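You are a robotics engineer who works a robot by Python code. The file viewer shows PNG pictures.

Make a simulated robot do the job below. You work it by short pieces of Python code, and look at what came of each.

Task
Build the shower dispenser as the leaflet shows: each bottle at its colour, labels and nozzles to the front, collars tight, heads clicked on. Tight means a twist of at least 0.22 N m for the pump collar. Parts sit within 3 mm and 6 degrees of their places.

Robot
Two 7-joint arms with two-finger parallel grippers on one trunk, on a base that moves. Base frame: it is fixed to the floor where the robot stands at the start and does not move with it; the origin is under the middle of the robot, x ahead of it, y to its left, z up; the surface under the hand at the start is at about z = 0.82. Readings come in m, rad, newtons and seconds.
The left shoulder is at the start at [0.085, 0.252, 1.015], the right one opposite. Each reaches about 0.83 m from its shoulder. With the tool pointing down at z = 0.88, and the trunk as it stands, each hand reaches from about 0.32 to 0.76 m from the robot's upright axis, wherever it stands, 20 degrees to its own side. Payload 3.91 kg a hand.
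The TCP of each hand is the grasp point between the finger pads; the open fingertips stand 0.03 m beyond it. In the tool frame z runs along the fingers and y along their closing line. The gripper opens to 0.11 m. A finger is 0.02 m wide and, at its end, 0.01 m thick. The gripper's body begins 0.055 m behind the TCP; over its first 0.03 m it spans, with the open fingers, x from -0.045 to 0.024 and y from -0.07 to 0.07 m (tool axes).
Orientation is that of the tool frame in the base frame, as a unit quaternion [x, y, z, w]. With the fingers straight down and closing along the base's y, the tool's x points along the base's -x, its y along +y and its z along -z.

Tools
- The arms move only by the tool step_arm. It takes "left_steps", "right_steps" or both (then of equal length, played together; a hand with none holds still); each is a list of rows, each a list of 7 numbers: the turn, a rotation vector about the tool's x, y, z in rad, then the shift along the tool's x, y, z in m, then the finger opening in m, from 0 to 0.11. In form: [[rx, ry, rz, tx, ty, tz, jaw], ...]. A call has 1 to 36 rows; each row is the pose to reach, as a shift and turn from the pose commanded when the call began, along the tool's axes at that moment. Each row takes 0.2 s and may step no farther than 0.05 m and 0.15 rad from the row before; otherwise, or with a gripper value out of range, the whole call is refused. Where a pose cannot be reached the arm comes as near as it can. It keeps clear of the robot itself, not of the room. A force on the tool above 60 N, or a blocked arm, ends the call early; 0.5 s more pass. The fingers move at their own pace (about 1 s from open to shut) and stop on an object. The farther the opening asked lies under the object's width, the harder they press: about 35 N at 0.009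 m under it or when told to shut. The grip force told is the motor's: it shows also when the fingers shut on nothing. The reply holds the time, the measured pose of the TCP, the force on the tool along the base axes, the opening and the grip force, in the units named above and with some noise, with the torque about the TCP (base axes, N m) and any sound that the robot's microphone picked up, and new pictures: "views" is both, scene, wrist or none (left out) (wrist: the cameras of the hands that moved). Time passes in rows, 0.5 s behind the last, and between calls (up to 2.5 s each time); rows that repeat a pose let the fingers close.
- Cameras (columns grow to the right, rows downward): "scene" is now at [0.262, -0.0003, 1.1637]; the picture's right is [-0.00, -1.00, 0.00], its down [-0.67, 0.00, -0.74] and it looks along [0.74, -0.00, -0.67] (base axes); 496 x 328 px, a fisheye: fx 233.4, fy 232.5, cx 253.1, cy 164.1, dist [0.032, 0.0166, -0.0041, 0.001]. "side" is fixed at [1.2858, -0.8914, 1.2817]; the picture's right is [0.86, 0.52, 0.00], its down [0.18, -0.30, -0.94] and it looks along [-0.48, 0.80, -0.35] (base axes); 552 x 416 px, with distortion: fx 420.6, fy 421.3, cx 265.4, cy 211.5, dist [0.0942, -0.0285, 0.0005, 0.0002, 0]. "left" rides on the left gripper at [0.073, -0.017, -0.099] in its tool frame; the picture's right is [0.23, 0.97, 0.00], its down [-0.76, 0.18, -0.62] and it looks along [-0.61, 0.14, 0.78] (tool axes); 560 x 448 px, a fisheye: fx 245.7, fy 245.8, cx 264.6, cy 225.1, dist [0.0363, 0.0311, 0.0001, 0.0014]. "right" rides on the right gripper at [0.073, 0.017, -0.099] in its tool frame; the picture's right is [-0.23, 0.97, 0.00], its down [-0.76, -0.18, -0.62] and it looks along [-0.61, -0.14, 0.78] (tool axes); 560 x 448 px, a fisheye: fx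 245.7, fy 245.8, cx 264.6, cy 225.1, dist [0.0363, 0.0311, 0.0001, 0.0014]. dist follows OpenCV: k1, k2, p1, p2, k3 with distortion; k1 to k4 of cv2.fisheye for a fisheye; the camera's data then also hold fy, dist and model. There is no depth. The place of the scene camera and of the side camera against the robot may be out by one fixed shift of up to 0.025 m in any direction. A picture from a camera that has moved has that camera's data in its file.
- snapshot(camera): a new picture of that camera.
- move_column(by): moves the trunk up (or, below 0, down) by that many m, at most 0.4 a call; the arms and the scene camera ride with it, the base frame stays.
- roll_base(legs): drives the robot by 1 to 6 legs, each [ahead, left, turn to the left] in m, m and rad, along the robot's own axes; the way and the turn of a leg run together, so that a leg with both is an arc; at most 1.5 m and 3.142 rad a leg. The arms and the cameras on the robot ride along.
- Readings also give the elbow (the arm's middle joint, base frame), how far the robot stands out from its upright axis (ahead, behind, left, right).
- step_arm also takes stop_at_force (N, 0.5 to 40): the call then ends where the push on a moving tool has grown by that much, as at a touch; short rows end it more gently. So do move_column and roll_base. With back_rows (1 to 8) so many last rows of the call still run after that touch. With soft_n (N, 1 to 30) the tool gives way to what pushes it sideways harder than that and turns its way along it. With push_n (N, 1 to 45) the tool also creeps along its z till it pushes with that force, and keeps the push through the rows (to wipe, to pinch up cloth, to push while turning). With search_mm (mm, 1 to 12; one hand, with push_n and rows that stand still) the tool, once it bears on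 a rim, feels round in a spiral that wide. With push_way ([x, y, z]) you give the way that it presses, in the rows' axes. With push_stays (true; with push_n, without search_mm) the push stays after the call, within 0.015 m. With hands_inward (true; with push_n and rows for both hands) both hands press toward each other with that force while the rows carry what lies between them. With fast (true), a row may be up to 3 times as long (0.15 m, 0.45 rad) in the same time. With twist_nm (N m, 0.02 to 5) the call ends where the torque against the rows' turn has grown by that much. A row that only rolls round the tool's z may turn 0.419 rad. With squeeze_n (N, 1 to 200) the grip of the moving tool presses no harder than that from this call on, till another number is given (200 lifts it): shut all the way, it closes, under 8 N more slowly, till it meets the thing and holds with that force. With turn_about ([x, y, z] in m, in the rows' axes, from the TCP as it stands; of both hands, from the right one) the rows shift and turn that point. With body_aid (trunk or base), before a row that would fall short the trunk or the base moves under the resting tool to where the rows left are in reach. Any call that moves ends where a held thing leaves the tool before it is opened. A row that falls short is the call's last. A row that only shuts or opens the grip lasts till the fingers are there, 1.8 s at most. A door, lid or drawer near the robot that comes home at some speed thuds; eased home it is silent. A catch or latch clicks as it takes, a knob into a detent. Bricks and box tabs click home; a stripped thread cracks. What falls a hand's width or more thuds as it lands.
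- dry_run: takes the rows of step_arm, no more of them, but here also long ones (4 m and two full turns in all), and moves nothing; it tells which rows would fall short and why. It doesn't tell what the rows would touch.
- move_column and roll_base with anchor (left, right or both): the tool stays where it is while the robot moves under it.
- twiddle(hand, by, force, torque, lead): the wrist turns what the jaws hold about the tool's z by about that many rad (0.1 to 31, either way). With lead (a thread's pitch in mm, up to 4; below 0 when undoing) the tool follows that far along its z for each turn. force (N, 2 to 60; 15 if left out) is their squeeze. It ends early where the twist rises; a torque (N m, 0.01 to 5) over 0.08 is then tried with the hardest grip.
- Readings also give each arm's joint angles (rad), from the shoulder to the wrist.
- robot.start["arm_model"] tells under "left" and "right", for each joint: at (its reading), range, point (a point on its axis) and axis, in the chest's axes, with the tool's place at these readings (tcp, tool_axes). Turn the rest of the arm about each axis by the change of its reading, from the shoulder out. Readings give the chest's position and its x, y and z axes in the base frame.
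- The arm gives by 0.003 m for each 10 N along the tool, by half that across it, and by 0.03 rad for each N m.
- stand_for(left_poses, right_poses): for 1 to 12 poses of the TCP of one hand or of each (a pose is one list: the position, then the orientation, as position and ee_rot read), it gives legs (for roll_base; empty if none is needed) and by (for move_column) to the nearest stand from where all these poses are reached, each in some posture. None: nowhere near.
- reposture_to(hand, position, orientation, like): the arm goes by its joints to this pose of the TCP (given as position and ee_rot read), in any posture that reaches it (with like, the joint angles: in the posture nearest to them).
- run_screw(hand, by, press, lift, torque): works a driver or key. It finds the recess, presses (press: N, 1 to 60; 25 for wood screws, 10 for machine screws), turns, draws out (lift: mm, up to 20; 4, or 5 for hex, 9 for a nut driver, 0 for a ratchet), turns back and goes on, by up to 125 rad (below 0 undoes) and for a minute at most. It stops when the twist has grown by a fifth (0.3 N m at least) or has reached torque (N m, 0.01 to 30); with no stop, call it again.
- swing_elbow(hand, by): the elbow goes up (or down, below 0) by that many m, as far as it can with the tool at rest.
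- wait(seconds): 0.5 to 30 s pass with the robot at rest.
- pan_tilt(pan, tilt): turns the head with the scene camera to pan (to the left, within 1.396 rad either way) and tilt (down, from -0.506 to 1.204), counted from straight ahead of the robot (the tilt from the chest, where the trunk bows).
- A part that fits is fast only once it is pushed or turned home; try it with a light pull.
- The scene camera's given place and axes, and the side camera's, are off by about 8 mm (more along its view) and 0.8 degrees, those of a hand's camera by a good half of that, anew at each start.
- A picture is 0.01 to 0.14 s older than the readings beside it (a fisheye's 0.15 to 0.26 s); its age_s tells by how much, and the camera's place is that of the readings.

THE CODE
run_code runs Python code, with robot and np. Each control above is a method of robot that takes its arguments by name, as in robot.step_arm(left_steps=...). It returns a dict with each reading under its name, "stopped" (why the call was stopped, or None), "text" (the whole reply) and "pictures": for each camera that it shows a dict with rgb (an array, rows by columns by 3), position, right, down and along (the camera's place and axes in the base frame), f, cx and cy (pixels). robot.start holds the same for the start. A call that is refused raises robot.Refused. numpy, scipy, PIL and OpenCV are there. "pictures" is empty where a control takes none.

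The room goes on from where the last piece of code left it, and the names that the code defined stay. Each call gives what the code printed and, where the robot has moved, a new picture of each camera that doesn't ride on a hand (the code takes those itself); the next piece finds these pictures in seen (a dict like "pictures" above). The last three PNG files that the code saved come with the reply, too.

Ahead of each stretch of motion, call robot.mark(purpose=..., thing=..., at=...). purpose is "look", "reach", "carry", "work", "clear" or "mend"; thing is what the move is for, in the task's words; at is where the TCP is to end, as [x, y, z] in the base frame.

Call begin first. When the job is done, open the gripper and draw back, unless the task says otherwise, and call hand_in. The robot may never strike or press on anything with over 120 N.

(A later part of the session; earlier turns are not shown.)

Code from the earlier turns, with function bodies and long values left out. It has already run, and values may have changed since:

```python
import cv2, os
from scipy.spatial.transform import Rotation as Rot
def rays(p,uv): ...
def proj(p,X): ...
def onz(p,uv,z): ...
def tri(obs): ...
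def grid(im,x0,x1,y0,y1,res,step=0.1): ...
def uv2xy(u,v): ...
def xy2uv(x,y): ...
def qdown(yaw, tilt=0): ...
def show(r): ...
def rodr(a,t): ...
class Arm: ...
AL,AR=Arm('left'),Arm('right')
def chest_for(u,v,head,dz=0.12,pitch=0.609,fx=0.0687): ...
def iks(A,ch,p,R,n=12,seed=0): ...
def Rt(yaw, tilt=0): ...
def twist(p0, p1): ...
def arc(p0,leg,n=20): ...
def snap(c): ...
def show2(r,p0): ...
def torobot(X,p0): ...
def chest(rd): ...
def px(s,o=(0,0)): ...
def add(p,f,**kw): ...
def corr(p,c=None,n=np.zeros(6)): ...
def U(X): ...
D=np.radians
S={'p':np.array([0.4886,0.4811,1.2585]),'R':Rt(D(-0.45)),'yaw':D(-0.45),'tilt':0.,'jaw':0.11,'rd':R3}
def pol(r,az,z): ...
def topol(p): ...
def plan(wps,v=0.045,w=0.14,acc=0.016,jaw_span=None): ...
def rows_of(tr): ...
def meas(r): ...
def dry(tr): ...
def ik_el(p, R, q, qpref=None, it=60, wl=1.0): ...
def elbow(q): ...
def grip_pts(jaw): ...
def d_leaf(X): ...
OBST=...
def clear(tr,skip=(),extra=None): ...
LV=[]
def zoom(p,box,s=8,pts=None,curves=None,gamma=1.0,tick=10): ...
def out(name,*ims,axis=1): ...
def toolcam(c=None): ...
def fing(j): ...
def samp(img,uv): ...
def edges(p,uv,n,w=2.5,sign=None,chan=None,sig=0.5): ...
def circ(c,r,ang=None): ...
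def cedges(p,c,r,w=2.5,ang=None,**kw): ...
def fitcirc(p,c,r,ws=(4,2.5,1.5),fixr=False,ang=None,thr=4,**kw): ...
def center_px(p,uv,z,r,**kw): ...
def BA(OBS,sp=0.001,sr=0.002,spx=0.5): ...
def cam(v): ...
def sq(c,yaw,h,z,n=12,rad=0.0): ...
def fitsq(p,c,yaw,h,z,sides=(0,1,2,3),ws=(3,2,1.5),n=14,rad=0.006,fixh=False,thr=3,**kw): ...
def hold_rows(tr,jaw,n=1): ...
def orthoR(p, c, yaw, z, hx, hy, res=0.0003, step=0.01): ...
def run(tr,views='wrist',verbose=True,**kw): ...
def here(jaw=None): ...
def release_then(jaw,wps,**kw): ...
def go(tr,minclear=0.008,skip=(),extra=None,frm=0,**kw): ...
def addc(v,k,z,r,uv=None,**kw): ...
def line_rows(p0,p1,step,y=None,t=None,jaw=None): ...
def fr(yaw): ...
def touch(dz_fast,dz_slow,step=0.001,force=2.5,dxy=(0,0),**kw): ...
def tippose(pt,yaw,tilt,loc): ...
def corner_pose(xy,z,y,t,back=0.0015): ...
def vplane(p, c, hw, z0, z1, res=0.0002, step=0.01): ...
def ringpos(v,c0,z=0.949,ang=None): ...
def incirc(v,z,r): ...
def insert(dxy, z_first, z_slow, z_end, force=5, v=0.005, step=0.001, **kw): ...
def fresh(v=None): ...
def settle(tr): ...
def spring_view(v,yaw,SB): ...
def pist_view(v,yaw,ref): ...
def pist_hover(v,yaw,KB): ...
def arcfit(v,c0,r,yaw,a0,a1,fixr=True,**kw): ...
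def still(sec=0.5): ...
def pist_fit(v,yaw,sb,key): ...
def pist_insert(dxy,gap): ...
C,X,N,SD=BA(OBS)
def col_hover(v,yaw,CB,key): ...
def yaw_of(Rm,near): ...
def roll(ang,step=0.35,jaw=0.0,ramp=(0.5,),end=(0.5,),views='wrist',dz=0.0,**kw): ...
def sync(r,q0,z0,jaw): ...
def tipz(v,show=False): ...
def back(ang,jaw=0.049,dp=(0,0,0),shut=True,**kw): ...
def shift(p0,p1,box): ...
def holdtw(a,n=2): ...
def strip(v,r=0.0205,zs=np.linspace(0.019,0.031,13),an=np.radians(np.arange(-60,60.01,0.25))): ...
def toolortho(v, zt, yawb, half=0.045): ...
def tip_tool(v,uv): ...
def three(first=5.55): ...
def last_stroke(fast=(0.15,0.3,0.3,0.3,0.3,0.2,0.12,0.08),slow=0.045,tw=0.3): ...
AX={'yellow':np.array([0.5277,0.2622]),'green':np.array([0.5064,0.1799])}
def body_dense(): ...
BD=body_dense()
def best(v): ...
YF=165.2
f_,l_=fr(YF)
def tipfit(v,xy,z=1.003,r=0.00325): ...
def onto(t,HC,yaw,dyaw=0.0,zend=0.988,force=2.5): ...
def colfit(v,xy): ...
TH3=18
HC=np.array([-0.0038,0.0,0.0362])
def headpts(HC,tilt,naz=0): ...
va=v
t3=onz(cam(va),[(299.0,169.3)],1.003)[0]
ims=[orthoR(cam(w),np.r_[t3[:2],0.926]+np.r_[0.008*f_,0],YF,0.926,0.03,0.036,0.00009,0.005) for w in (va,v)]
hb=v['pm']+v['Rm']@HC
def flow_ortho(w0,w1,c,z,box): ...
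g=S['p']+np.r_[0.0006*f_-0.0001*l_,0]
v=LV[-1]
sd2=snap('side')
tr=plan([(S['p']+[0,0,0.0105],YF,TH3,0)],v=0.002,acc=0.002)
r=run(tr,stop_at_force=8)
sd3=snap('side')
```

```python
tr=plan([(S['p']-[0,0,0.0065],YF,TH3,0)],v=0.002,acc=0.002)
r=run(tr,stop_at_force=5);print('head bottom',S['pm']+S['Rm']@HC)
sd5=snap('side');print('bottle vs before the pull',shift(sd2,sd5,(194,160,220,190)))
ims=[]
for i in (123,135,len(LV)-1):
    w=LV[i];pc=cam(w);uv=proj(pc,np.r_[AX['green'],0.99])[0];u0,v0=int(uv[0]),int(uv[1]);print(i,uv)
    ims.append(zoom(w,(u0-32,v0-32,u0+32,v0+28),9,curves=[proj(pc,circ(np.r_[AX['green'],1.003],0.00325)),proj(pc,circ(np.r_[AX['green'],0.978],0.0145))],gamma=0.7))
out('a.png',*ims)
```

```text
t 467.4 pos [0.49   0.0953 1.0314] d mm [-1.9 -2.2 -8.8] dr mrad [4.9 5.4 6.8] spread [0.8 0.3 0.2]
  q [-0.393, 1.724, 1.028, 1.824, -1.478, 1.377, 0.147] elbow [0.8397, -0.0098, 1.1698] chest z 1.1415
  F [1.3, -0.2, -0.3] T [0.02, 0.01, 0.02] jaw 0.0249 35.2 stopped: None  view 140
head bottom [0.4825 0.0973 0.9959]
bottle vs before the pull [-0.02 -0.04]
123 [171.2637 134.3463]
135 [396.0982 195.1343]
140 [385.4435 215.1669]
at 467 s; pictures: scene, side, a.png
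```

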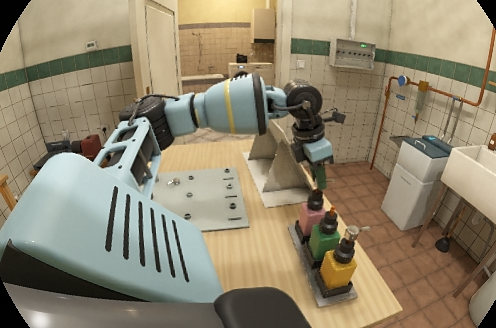

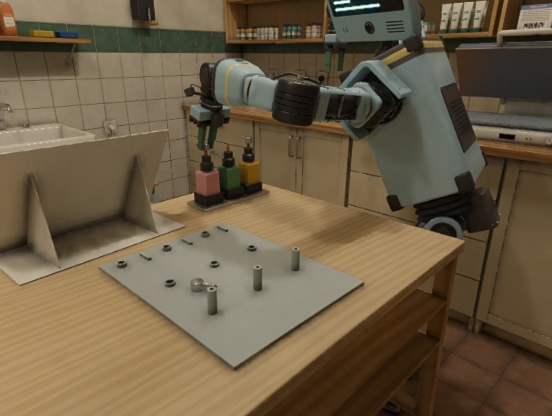

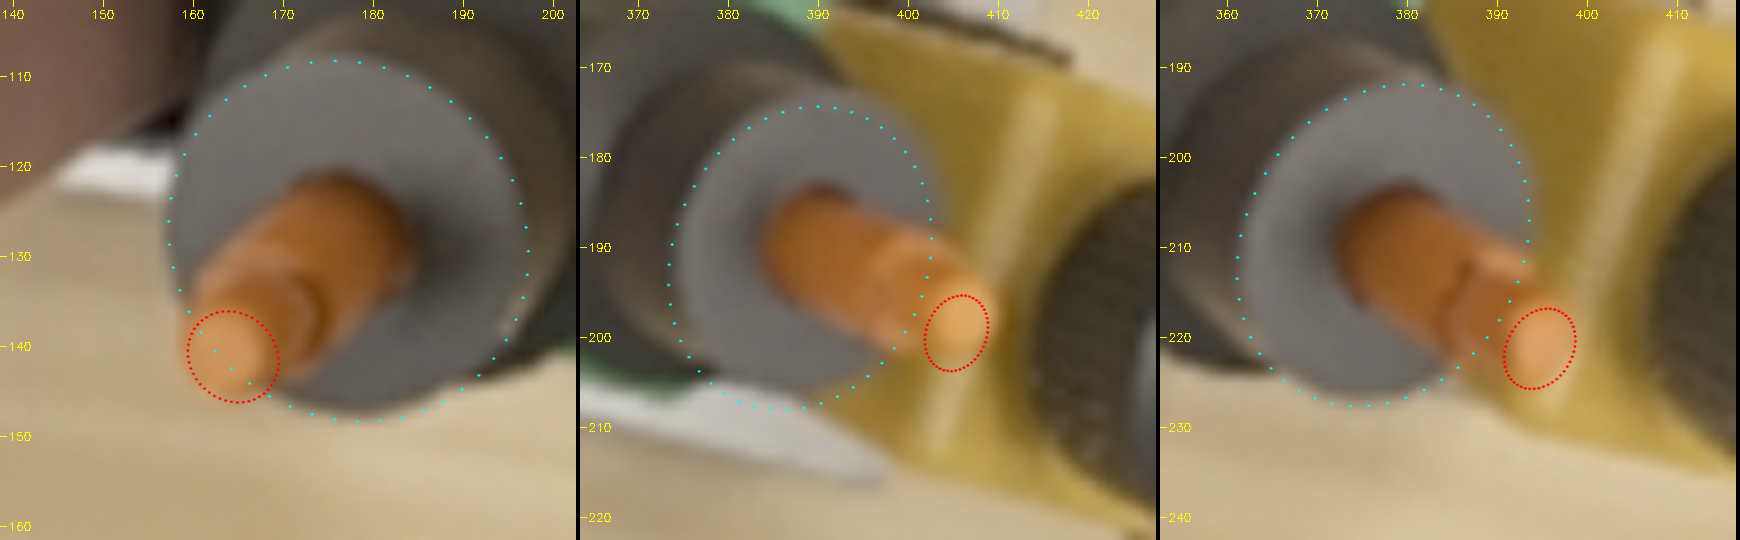

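```python
OBST['Hp']=(AX['pink'],0.013,1.014);OBST['Np']=(AX['pink']+0.03*f_,0.014,1.012)
p0=S['p'].copy();YH=215;TH2=10;axh=Rt(D(YH),D(TH2))[:,2];b=np.array([-0.002,-0.002,-0.010])
gp=tippose(np.r_[X['h2'][:2]+0.001*fr(YH)[0],0.8275+0.0035+0.01*np.sin(D(TH2))],YH,TH2,[0,0,0.03])
hov=gp-b-0.032*axh
wps=[(p0+[0.004,0,0.02],YF,TH3,0.046),(p0+[0.028,-0.008,0.036],167,TH3,0.046),(np.array([0.645,-0.03,1.035]),185,15,0.046),(hov+[-0.02,0.05,0.042],211,11,0.046),(hov,YH,TH2,0.046)]
tr=release_then(0.046,wps)
robot.mark(purpose='reach',thing='pump head',at=[float(x) for x in gp])
print(dry(tr+[(gp-b,Rt(D(YH),D(TH2)),0.046,0,0)]),clear([(gp,Rt(D(YH),D(TH2)),0.046,0,0)],extra=BD))
r=go(tr,minclear=0.006,extra=BD)
v=still();pc=cam(v)
out('a.png',zoom(v,(205,120,335,260),6,curves=[proj(pc,circ(X['h2'],0.013)),proj(pc,circ(np.r_[X['h2'][:2],0.8275],0.013))],gamma=0.8),orthoR(pc,X['h2']+np.r_[0.014*fr(17.6)[0],0],17.6,0.8446,0.035,0.03,0.0001,0.005))
out('b.png',zoom(snap('side'),(185,120,268,175),14))
```

```text
every row is in reach {'tray': (0.005, 0), 'h2': (0.011, 0), 'z2': (0.02, 0), 'post3': (0.033, 0), 'post2': (0.062, 0)}
18 rows; every row is in reach {'Hp': (0.01, 0), 'Np': (0.015, 0), 'Pp': (0.018, 0), 'Cp': (0.031, 0), 'h2': (0.032, 17)}
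t 471.7 pos [ 0.8002 -0.3158  0.8928] d mm [  0.8  -0.8 -11. ] dr mrad [-0.1  7.   5.1] spread [0.3 0.8 0.9]
  q [-0.389, 1.285, 1.138, 0.744, -1.801, 1.443, -0.454] elbow [0.9542, -0.0146, 1.0785] chest z 1.1425
  F [0.1, -0.5, 0.8] T [-0.01, 0.0, 0.04] jaw 0.0459 0.1 stopped: None  view 141
settle: px [0.9605 0.3895] mm [-0.3  0.   0.2] t 472.2 F [-0.22, -0.13, -0.37]
at 472 s; pictures: scene, side, a.png, b.png
```

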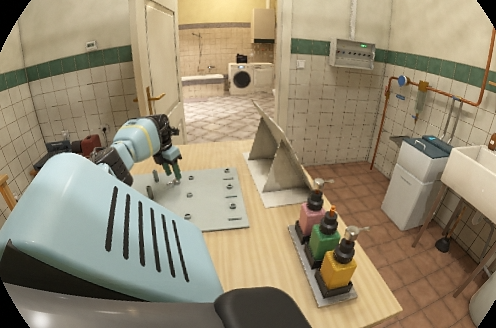

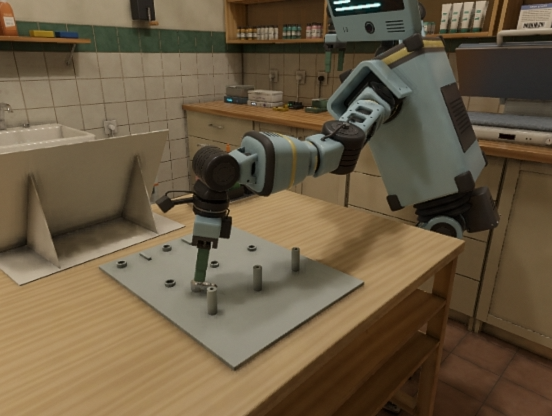

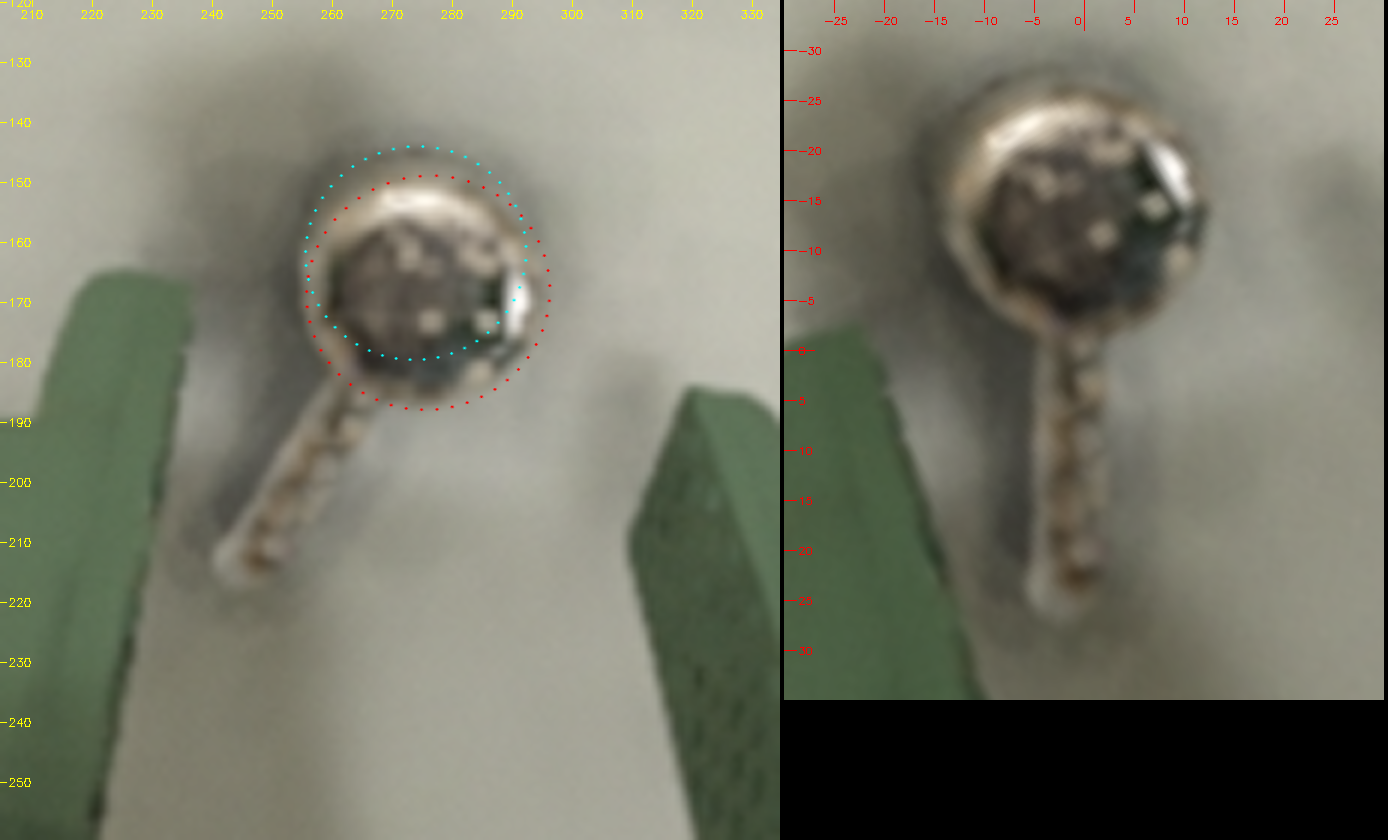

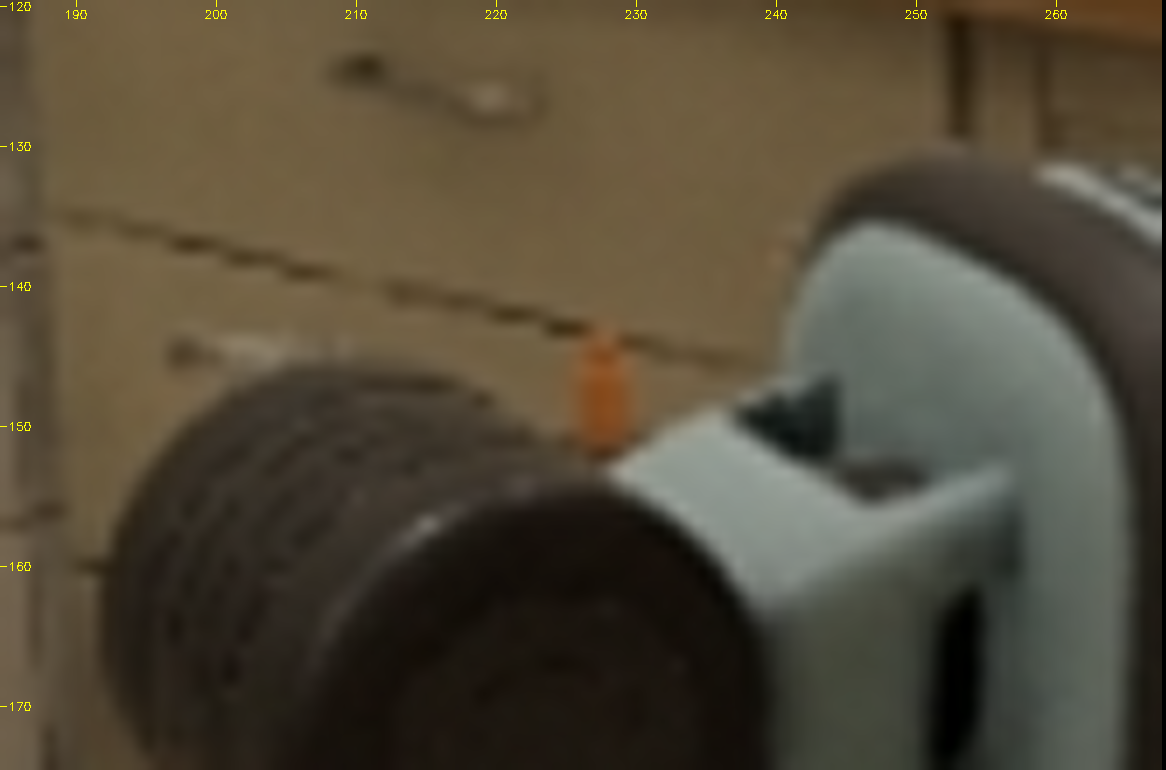

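```python
H2=X['h2'][:2]+0.0005*fr(17.6)[0]-0.0007*fr(17.6)[1]
gp=tippose(np.r_[H2+0.001*fr(YH)[0],0.8275+0.0038+0.01*np.sin(D(TH2))],YH,TH2,[0,0,0.03])
g=gp-S['bias']
tr=plan([(g-0.016*axh,YH,TH2,0.045),(g,YH,TH2,0.044)],v=0.012,acc=0.008)
tr=hold_rows(tr,0.0)
r=go(tr,minclear=0.003,skip=('h2','z2'),squeeze_n=200)
v=LV[-1];pc=cam(v);VH2=v
hb=np.r_[H2,0.8275];print(v['Rm'].T@(hb-v['pm']))
out('a.png',zoom(v,(220,140,325,270),6,curves=[proj(pc,circ(hb+[0,0,0.0165],0.013)),proj(pc,circ(hb,0.013))],gamma=0.8),orthoR(pc,hb+np.r_[0.014*fr(17.6)[0],0],17.6,0.8446,0.035,0.03,0.0001,0.005))
```

```text
6 rows; every row is in reach {'tray': (0.016, 4), 'post3': (0.039, 3), 'post2': (0.068, 4), 'post1': (0.147, 5), 'leaf': (0.258, 3)}
t 474.1 pos [ 0.7931 -0.3203  0.8624] d mm [  0.   -0.3 -10.9] dr mrad [2.2 2.5 5.9] spread [0.5 0.9 0.6]
  q [-0.265, 1.337, 0.862, 0.616, -1.674, 1.34, -0.504] elbow [0.9298, -0.0128, 1.082] chest z 1.1425
  F [0.7, 0.6, -0.8] T [0.0, 0.01, -0.01] jaw 0.0243 34.7 stopped: None  view 143
[-0.0021 -0.0007  0.0351]
at 474 s; pictures: scene, side, a.png
```

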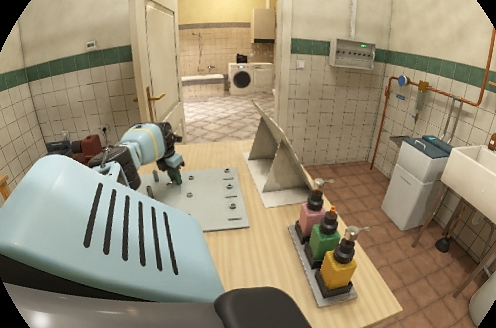

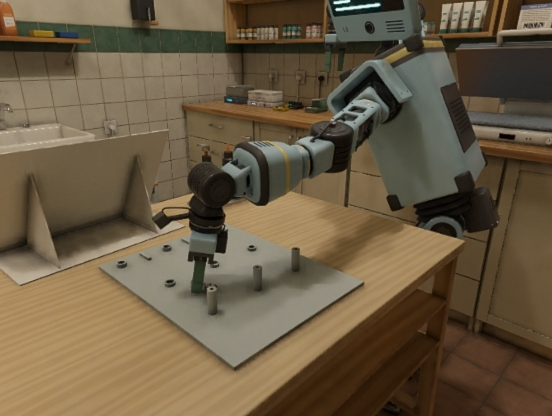

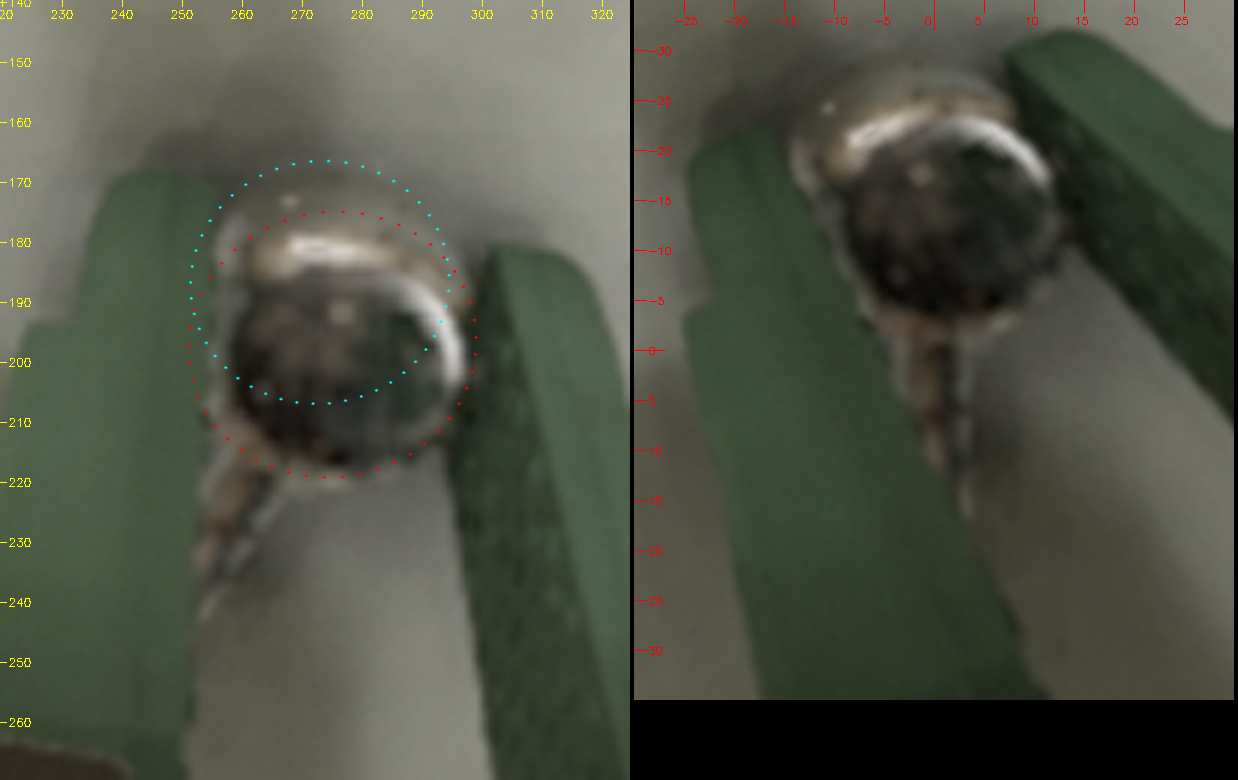

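```python
OBST.pop('h2',None);OBST.pop('z2',None)
HC=np.array([-0.0030,0.0,0.0352]);HEAD=headpts(HC,TH2,17.4-215.3);YG=2.6
b=np.array([-0.002,-0.0015,-0.0085]);p0=S['p'].copy()
pre=tippose(np.r_[AX['green']+0.0005*l_,1.012],YG,TH2,HC)-b
wps=[(p0+[0,0.003,0.025],YH,TH2,0),(p0+[-0.012,0.04,0.075],205,TH2,0),(np.array([0.715,-0.12,1.015]),140,TH2,0),(np.array([0.625,0.07,1.065]),65,TH2,0),(pre+[0.03,-0.018,0.008],16,TH2,0),(pre,YG,TH2,0)]
tr=plan(wps)
robot.mark(purpose='carry',thing='pump head',at=[float(x) for x in tippose(np.r_[AX['green'],0.995],YG,TH2,HC)])
print(dry(tr+[(pre-[0,0,0.04],Rt(D(YG),D(TH2)),0,0,0)]))
r=go(tr,minclear=0.006,extra=np.r_[HEAD,BD],frm=2)
v=still();pc=cam(v);va=v
hb=v['pm']+v['Rm']@HC;print(hb)
G=AX['green']
out('a.png',zoom(v,(220,110,330,260),6,curves=[proj(pc,circ(np.r_[G,0.978],0.0145)),proj(pc,circ(np.r_[G,0.9345],0.0205)),proj(pc,circ(hb,0.013)),proj(pc,circ(hb+[0,0,0.0165],0.013))],gamma=0.7),zoom(snap('scene'),(300,165,380,250),9))
out('b.png',zoom(snap('side'),(185,120,268,175),16))
```

```text
left hand would fall short: row 25, 26, 27, 28, 29, 30, 31, 32 (row 25: joint 2, 7 at its end (1 is at the shoulder); short by 0.004 m and 0.803 rad; another posture of the arm reaches the last pose; with body_aid the robot looks for a place from which the rows are in reach)
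31 rows; left hand would fall short: row 25, 26, 27, 28, 29, 30, 31 (row 25: joint 2, 7 at its end (1 is at the shoulder); short by 0.004 m and 0.803 rad; another posture of the arm reaches the last pose; with body_aid the robot looks for a place from which the rows are in reach) {'Pg': (0.018, 28), 'Cg': (0.042, 28), 'Hp': (0.047, 22), 'Pp': (0.058, 22), 'Hy': (0.059, 28)}
Traceback (most recent call last):
  File "code145", line 9, in <module>
    r=go(tr,minclear=0.006,extra=np.r_[HEAD,BD],frm=2)
  File "code28", line 34, in go
    assert 'every row' in d and len(tr)<=36 and min(a[0] for a in c.values())>=minclear
           ^^^^^^^^^^^^^^^^^^^^^^^^^^^^^^^^^^^^^^^^^^^^^^^^^^^^^^^^^^^^^^^^^^^^^^^^^^^^
AssertionError
at 474 s; pictures: scene, side
```

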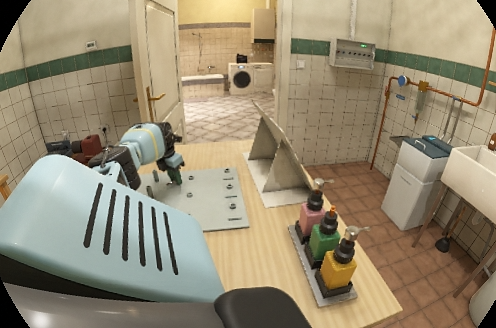

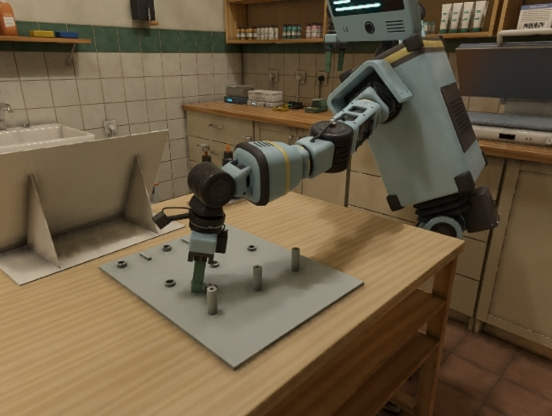

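```python
print(AL.lim.T)
def qpath(tr):
    q=np.array(S['rd']['left_joint angles']);o=[]
    for p,R,_,_,_ in tr: q,e=ik_el(p+b,R,q,it=2);o.append(np.r_[q,e])
    return np.array(o)
print(np.round(qpath(tr)[::3],2))
V={}
V['a']=[(p0+[0,0.003,0.025],YH,TH2,0),(p0+[-0.012,0.04,0.075],208,TH2,0),(np.array([0.69,-0.08,1.03]),165,5,0),(np.array([0.58,0.11,1.07]),90,2,0),(pre+[0.022,-0.012,0.012],25,7,0),(pre,YG,TH2,0)]
V['b']=[(p0+[0,0.003,0.025],YH,TH2,0),(p0+[-0.012,0.04,0.075],205,TH2,0),(np.array([0.715,-0.12,1.015]),140,3,0),(np.array([0.625,0.07,1.065]),65,2,0),(pre+[0.03,-0.018,0.008],16,7,0),(pre,YG,TH2,0)]
V['c']=[(p0+[0,0.003,0.025],YH,TH2,0),(p0+[-0.012,0.04,0.075],208,TH2,0),(np.array([0.69,-0.08,1.03]),175,TH2,0),(np.array([0.57,0.13,1.07]),115,TH2,0),(pre+[0.02,-0.008,0.014],45,TH2,0),(pre,YG,TH2,0)]
for k,w in V.items():
    t=plan(w);print(k,len(t),dry(t+[(pre-[0,0,0.04],Rt(D(YG),D(TH2)),0,0,0)])[:260],clear(t[2:],extra=np.r_[HEAD,BD]));print(np.round(qpath(t)[-1],2))
```

```text
[[-1.1519 -0.4014 -2.5656  0.0349 -2.8623 -2.0071 -3.002 ]
 [ 2.9671  2.5656  2.5656  2.5133  2.8623  2.0071  3.002 ]]
[[-0.3   1.35  0.93  0.62 -1.7   1.37 -0.5   0.  ]
 [-0.49  1.21  1.38  1.08 -1.85  1.65 -0.5   0.  ]
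 [-0.58  1.17  1.47  1.34 -1.75  1.76 -0.7   0.  ]
 [-0.65  1.17  1.52  1.51 -1.62  1.81 -0.92  0.  ]
 [-0.71  1.21  1.56  1.65 -1.51  1.86 -1.13  0.  ]
 [-0.72  1.3   1.58  1.78 -1.41  1.92 -1.31  0.  ]
 [-0.68  1.43  1.54  1.87 -1.33  1.95 -1.49  0.  ]
 [-0.59  1.59  1.41  1.89 -1.27  1.92 -1.73  0.  ]
 [-0.49  1.8   1.21  1.84 -1.23  1.84 -2.03  0.  ]
 [-0.44  2.02  1.05  1.73 -1.18  1.74 -2.39  0.  ]
 [-0.42  2.11  0.96  1.68 -1.15  1.67 -2.55  0.  ]]
a 32 left hand would fall short: row 26, 27, 28, 29, 30, 31, 32, 33 (row 26: joint 2, 7 at its end (1 is at the shoulder); short by 0.003 m and 0.908 rad; another posture of the arm reaches the last pose; with body_aid the robot looks for a place from which the row {'Pg': (0.018, 29), 'Cg': (0.042, 29), 'Hp': (0.042, 20), 'Pp': (0.055, 20), 'Np': (0.055, 22)}
[-0.37  2.13  0.88  1.68 -1.12  1.64 -2.57  0.  ]
b 31 left hand would fall short: row 25, 26, 27, 28, 29, 30, 31, 32 (row 25: joint 2, 7 at its end (1 is at the shoulder); short by 0.004 m and 0.838 rad; another posture of the arm reaches the last pose; with body_aid the robot looks for a place from which the row {'Pg': (0.018, 28), 'Cg': (0.042, 28), 'Hp': (0.046, 22), 'Pp': (0.058, 22), 'Hy': (0.059, 28)}
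[-0.43  2.11  0.98  1.68 -1.16  1.68 -2.55  0.  ]
c 33 left hand would fall short: row 27, 28, 29, 30, 31, 32, 33, 34 (row 27: joint 2, 7 at its end (1 is at the shoulder); short by 0.003 m and 0.925 rad; another posture of the arm reaches the last pose; with body_aid the robot looks for a place from which the row {'Pg': (0.018, 30), 'Cg': (0.042, 30), 'Hp': (0.043, 19), 'Np': (0.054, 21), 'Pp': (0.055, 19)}
[-0.35  2.14  0.86  1.68 -1.11  1.63 -2.57  0.  ]
at 474 s; pictures: scene, side
```

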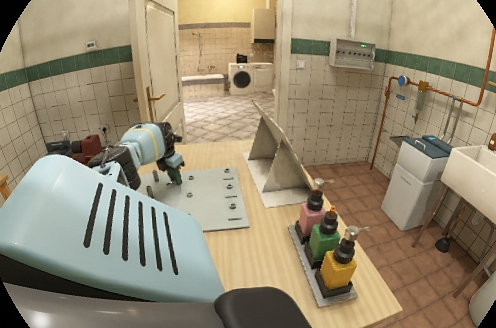

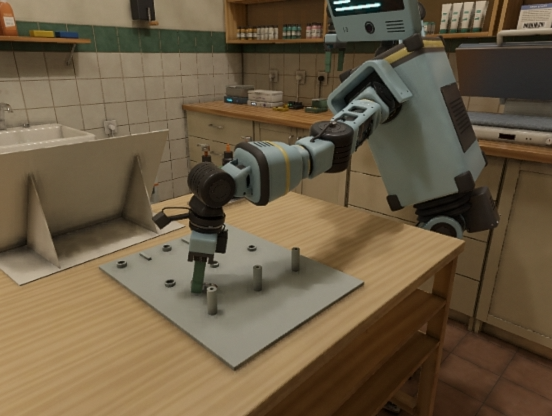

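```python
def rows_of(tr):
    o=[];prev=np.zeros(3)
    for p,R,j,_,_ in tr:
        rv=Rot.from_matrix(S['R'].T@R).as_rotvec();n=np.linalg.norm(rv)
        if n>1e-6:
            alt=rv*(1-2*np.pi/n)
            if np.linalg.norm(alt-prev)<np.linalg.norm(rv-prev): rv=alt
        prev=rv;o.append([*map(float,rv),*map(float,S['R'].T@(p-S['p'])),float(j)])
    return o
tr=plan(wps)
R_=np.array(rows_of(tr));print(np.round(np.linalg.norm(np.diff(R_[:,:3],axis=0),axis=1),3))
print(dry(tr+[(pre-[0,0,0.04],Rt(D(YG),D(TH2)),0,0,0)]),clear(tr[2:],extra=np.r_[HEAD,BD]))
```

```text
[0.009 0.11  0.139 0.139 0.139 0.139 0.139 0.139 0.139 0.139 0.139 0.139 0.139 0.139 0.139 0.139 0.139 0.139 0.139 0.139 0.139 0.139 0.139 0.139
 0.139 0.135 0.108 0.079 0.049 0.02 ]
every row is in reach {'Pg': (0.018, 28), 'Cg': (0.042, 28), 'Hp': (0.047, 22), 'Pp': (0.058, 22), 'Hy': (0.059, 28)}
at 474 s; pictures: scene, side
```

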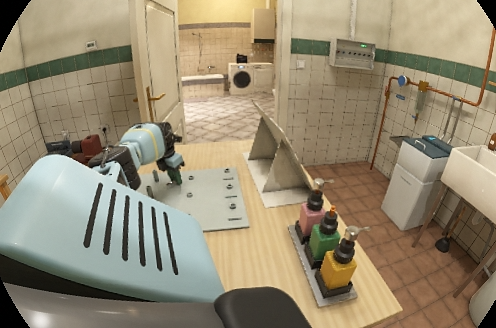

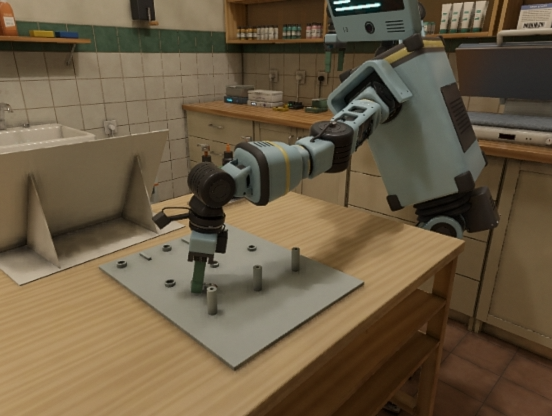

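```python
robot.mark(purpose='carry',thing='pump head',at=[float(x) for x in tippose(np.r_[AX['green'],0.995],YG,TH2,HC)])
r=go(tr,minclear=0.006,extra=np.r_[HEAD,BD],frm=2)
v=still();pc=cam(v);va=v
hb=v['pm']+v['Rm']@HC;print(hb)
G=AX['green']
out('a.png',zoom(v,(220,110,330,260),6,curves=[proj(pc,circ(np.r_[G,0.978],0.0145)),proj(pc,circ(np.r_[G,0.9345],0.0205)),proj(pc,circ(hb,0.013)),proj(pc,circ(hb+[0,0,0.0165],0.013))],gamma=0.7),zoom(snap('scene'),(300,165,380,250),9))
out('b.png',zoom(snap('side'),(185,120,268,175),16))
```

```text
31 rows; every row is in reach {'Pg': (0.018, 28), 'Cg': (0.042, 28), 'Hp': (0.047, 22), 'Pp': (0.058, 22), 'Hy': (0.059, 28)}
t 480.9 pos [0.5037 0.1778 1.0463] d mm [-1.4 -3.  -9.3] dr mrad [5.  1.6 8.2] spread [0.4 0.  0.4]
  q [-0.661, 2.049, 1.307, 1.676, -1.255, 1.808, -2.494] elbow [0.7433, 0.0349, 1.1971] chest z 1.1379
  F [-0.6, 0.1, -0.1] T [0.01, -0.02, -0.02] jaw 0.0243 34.9 stopped: None  view 144
settle: px [-0.3707 -0.0081] mm [-0.3  0.1 -0.2] t 481.4 F [0.2, 0.02, 0.15]
[0.5065 0.1782 1.0109]
at 481 s; pictures: scene, side, a.png, b.png
```

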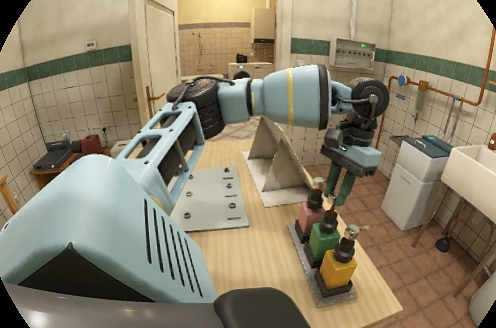

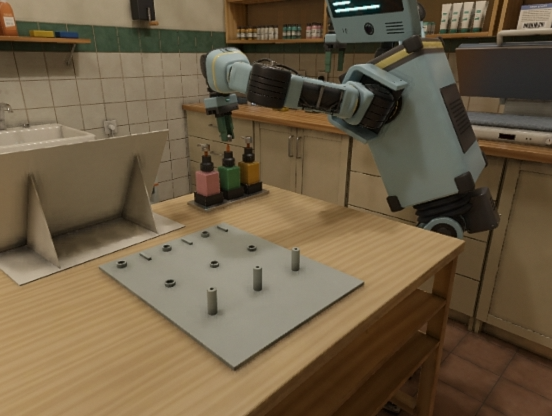

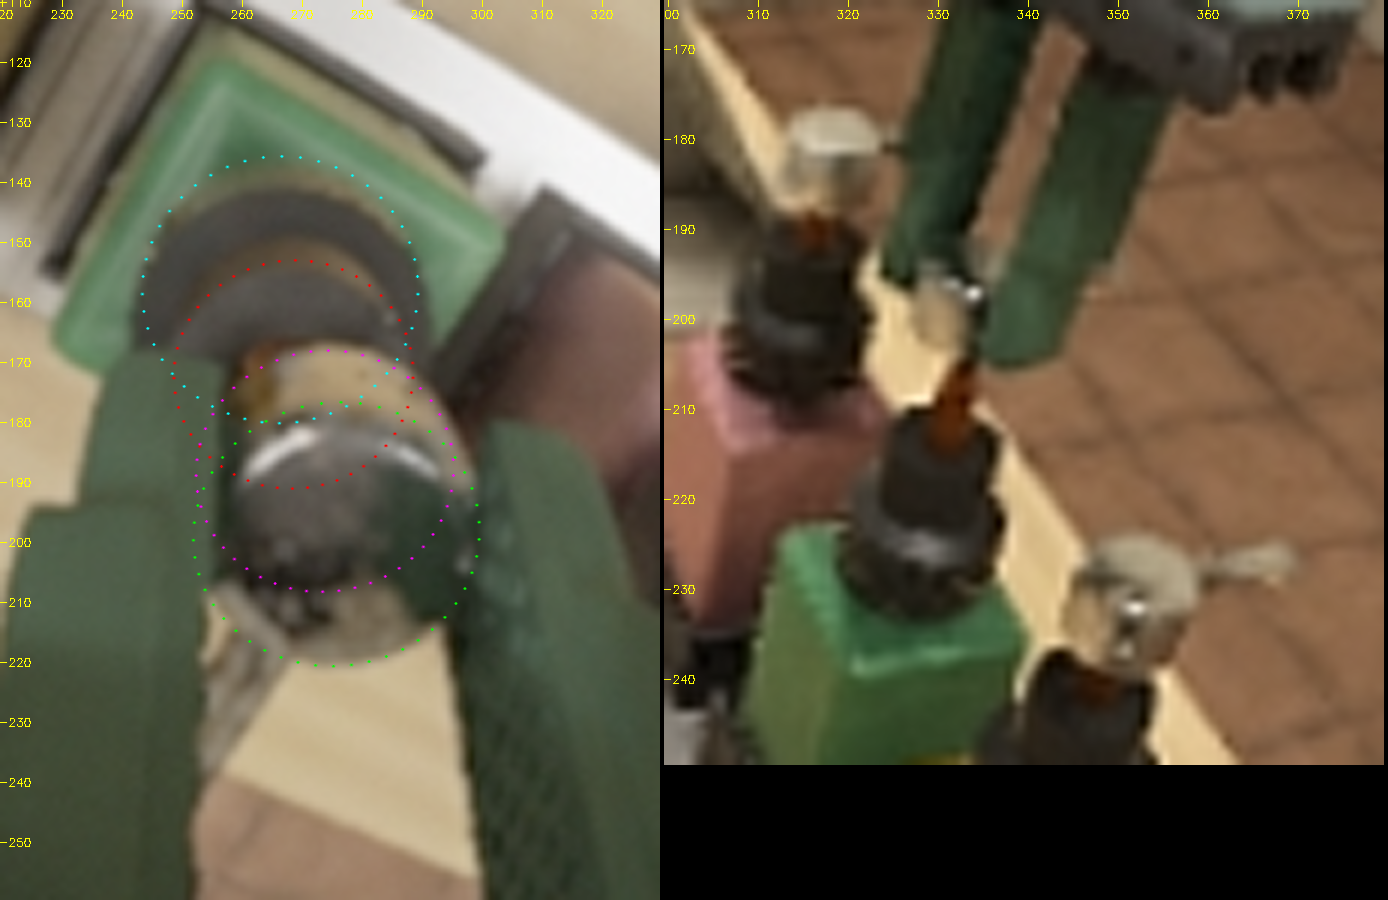

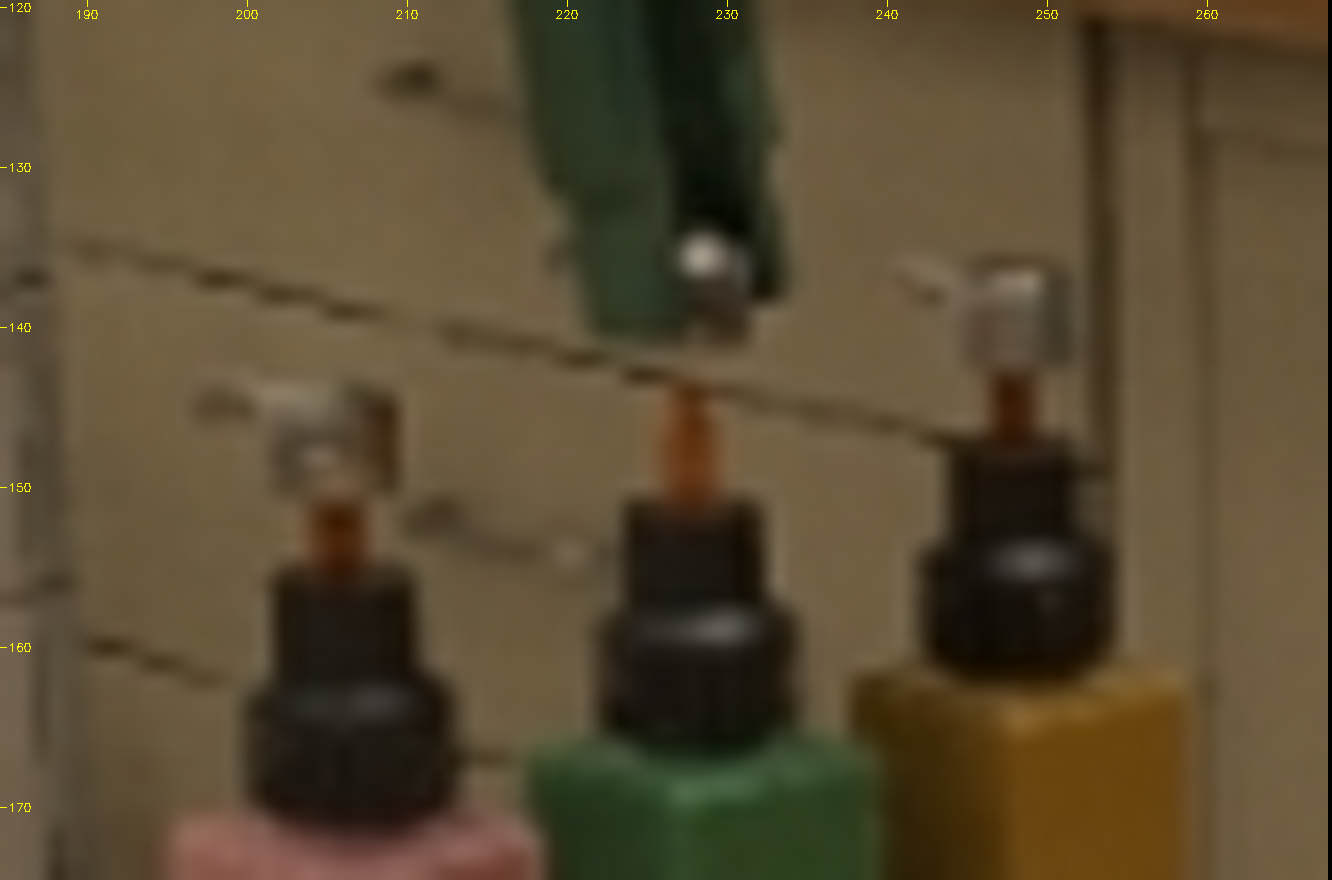

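```python
FG=np.array(fr(YG)).T
res={}
for nm,z,rr,a0,a1,sg in (('skirt top',0.953,0.0205,-95,95,1),('skirt bottom',0.9345,0.0205,-30,70,1),('tower top',0.978,0.0145,-60,70,-1)):
    try:
        c,r_,m,e=arcfit(v,np.r_[G-0.001*fr(YG)[0],z],rr,YG,a0,a1,sign=sg,thr=1);print(nm,c,(c-hb)[:2]@FG,m,len(e));res[nm]=e
    except Exception as ex: print(nm,ex)
def ring(im,r,hx,hy,res_,c=(0,0)):
    for a in np.arange(0,6.28,0.1): cv2.circle(im,(int((hy+c[1]+r*np.sin(a))/res_),int((hx+c[0]+r*np.cos(a))/res_)),1,(255,0,0),-1)
    return im
gam=lambda im:(255*(im/255.)**0.7).astype(np.uint8)
out('a.png',ring(gam(orthoR(pc,hb,YG,0.978,0.024,0.024,0.00008,0.005)),0.0145,0.024,0.024,0.00008),ring(gam(orthoR(pc,hb,YG,0.953,0.024,0.024,0.00008,0.005)),0.0205,0.024,0.024,0.00008),ring(gam(orthoR(pc,hb,YF,hb[2]+0.012,0.03,0.02,0.0001,0.005)),0.013,0.03,0.02,0.0001))
out('b.png',orthoR(pc,hb,YF,0.926,0.04,0.04,0.0001,0.005),orthoR(pc,hb+np.r_[0.02*f_,0],YF,hb[2]+0.012,0.016,0.012,0.00004,0.002))
```

```text
skirt top [0.5049 0.1799 0.953 ] [-0.0016  0.0018] 0.24180649427113673 25
skirt bottom [0.5026 0.1815 0.9345] [-0.0038  0.0035] 0.4782452961838326 18
tower top [0.506  0.1799 0.978 ] [-0.0005  0.0017] 0.3034034010296256 19
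at 481 s; pictures: a.png, b.png
```

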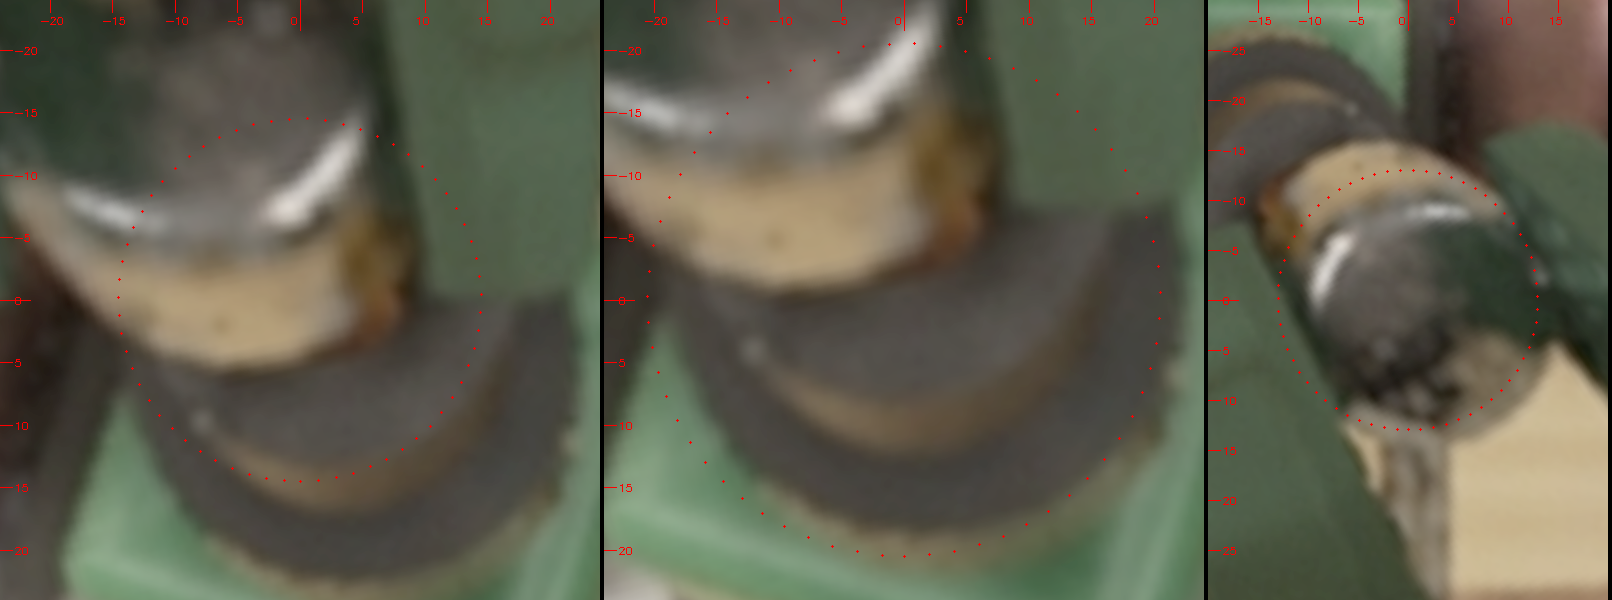

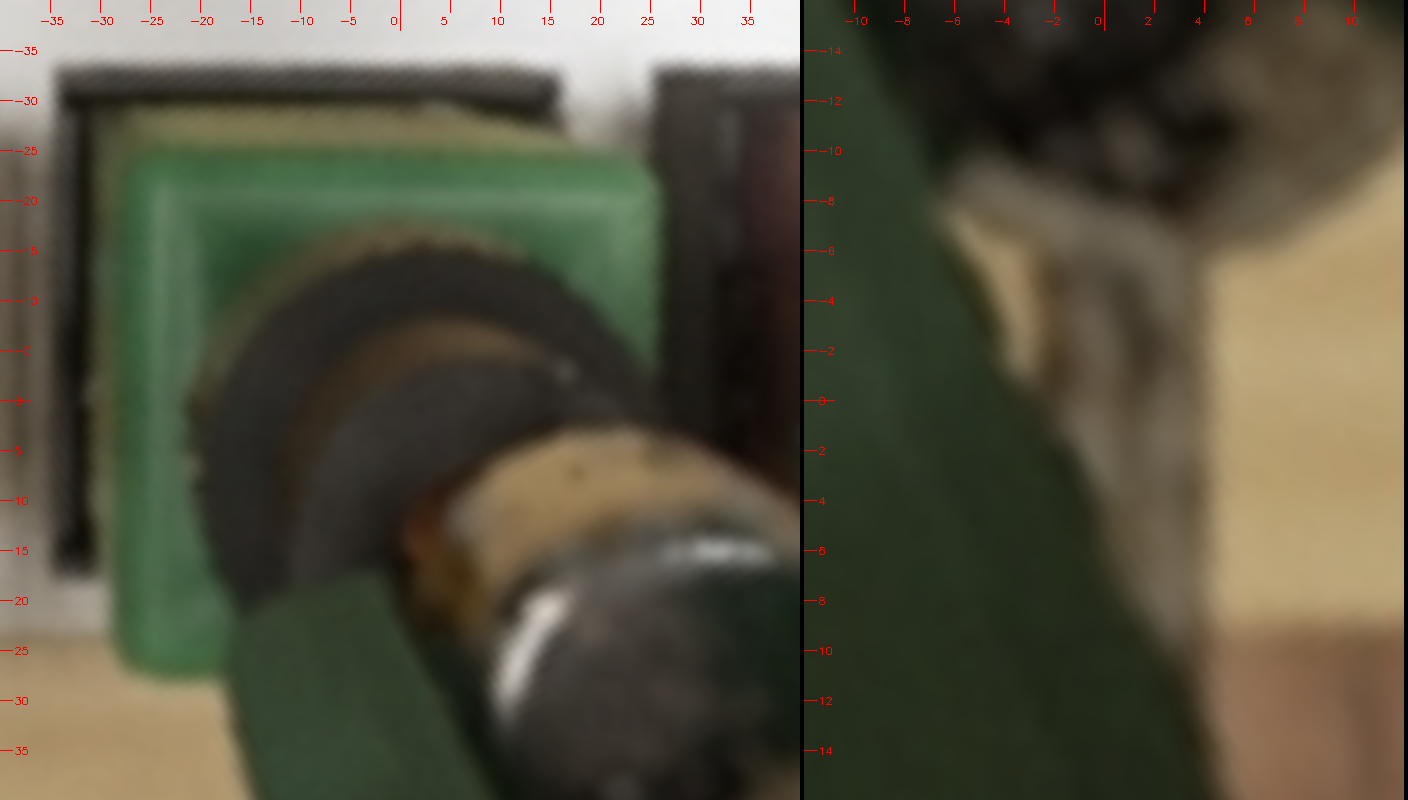

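```python
t2=hb+np.array([-0.0011,0.0012,0])
def onto2(t,HC,yaw,zend=0.994,force=2.5):
    hb=S['pm']+S['Rm']@HC;d=np.r_[t[:2]-hb[:2],0];p=S['p']+d;z=lambda zb: p+[0,0,zb-hb[2]];tl=np.degrees(S['tilt'])
    tr=plan([(z(1.0065),yaw,tl,0)],v=0.002,acc=0.002)+line_rows(z(1.0065),z(zend),0.001)
    r=run(tr,stop_at_force=force);print('head bottom',S['pm']+S['Rm']@HC);return r
r=onto2(t2,HC,YG)
v=still();pc=cam(v);hb=v['pm']+v['Rm']@HC
c,r_,m,e=arcfit(v,np.r_[hb[:2],0.953],0.0205,YG,-95,95,sign=1,thr=1);print('skirt top',(c-hb)[:2],m)
out('b.png',orthoR(pc,hb,YF,0.926,0.04,0.04,0.0001,0.005),ring(gam(orthoR(pc,hb,YG,0.978,0.024,0.024,0.00008,0.005)),0.0145,0.024,0.024,0.00008))
```

```text
t 484.6 pos [0.5018 0.1799 1.0357] d mm [-2.3 -2.1 -3. ] dr mrad [5.4 0.2 8.3] spread [0.3 0.1 0.1]
  q [-0.674, 2.051, 1.293, 1.682, -1.262, 1.782, -2.492] elbow [0.7413, 0.0343, 1.1941] chest z 1.1378
  F [0.3, -0.2, -0.1] T [0.0, 0.01, 0.0] jaw 0.0243 35.3 stopped: stopped in row 13 (left hand): the force on the tool changed by as much as was asked; the commanded pose now lies on the row's line, as far along as the tool got  view 146
head bottom [0.5049 0.1803 1.0006]
settle: px [0.038  0.0521] mm [-0. -0.  0.] t 485.1 F [-0.11, -0.18, 0.79]
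skirt top [-0.0001 -0.0007] 0.2674026175632303
at 485 s; pictures: scene, side, b.png
```

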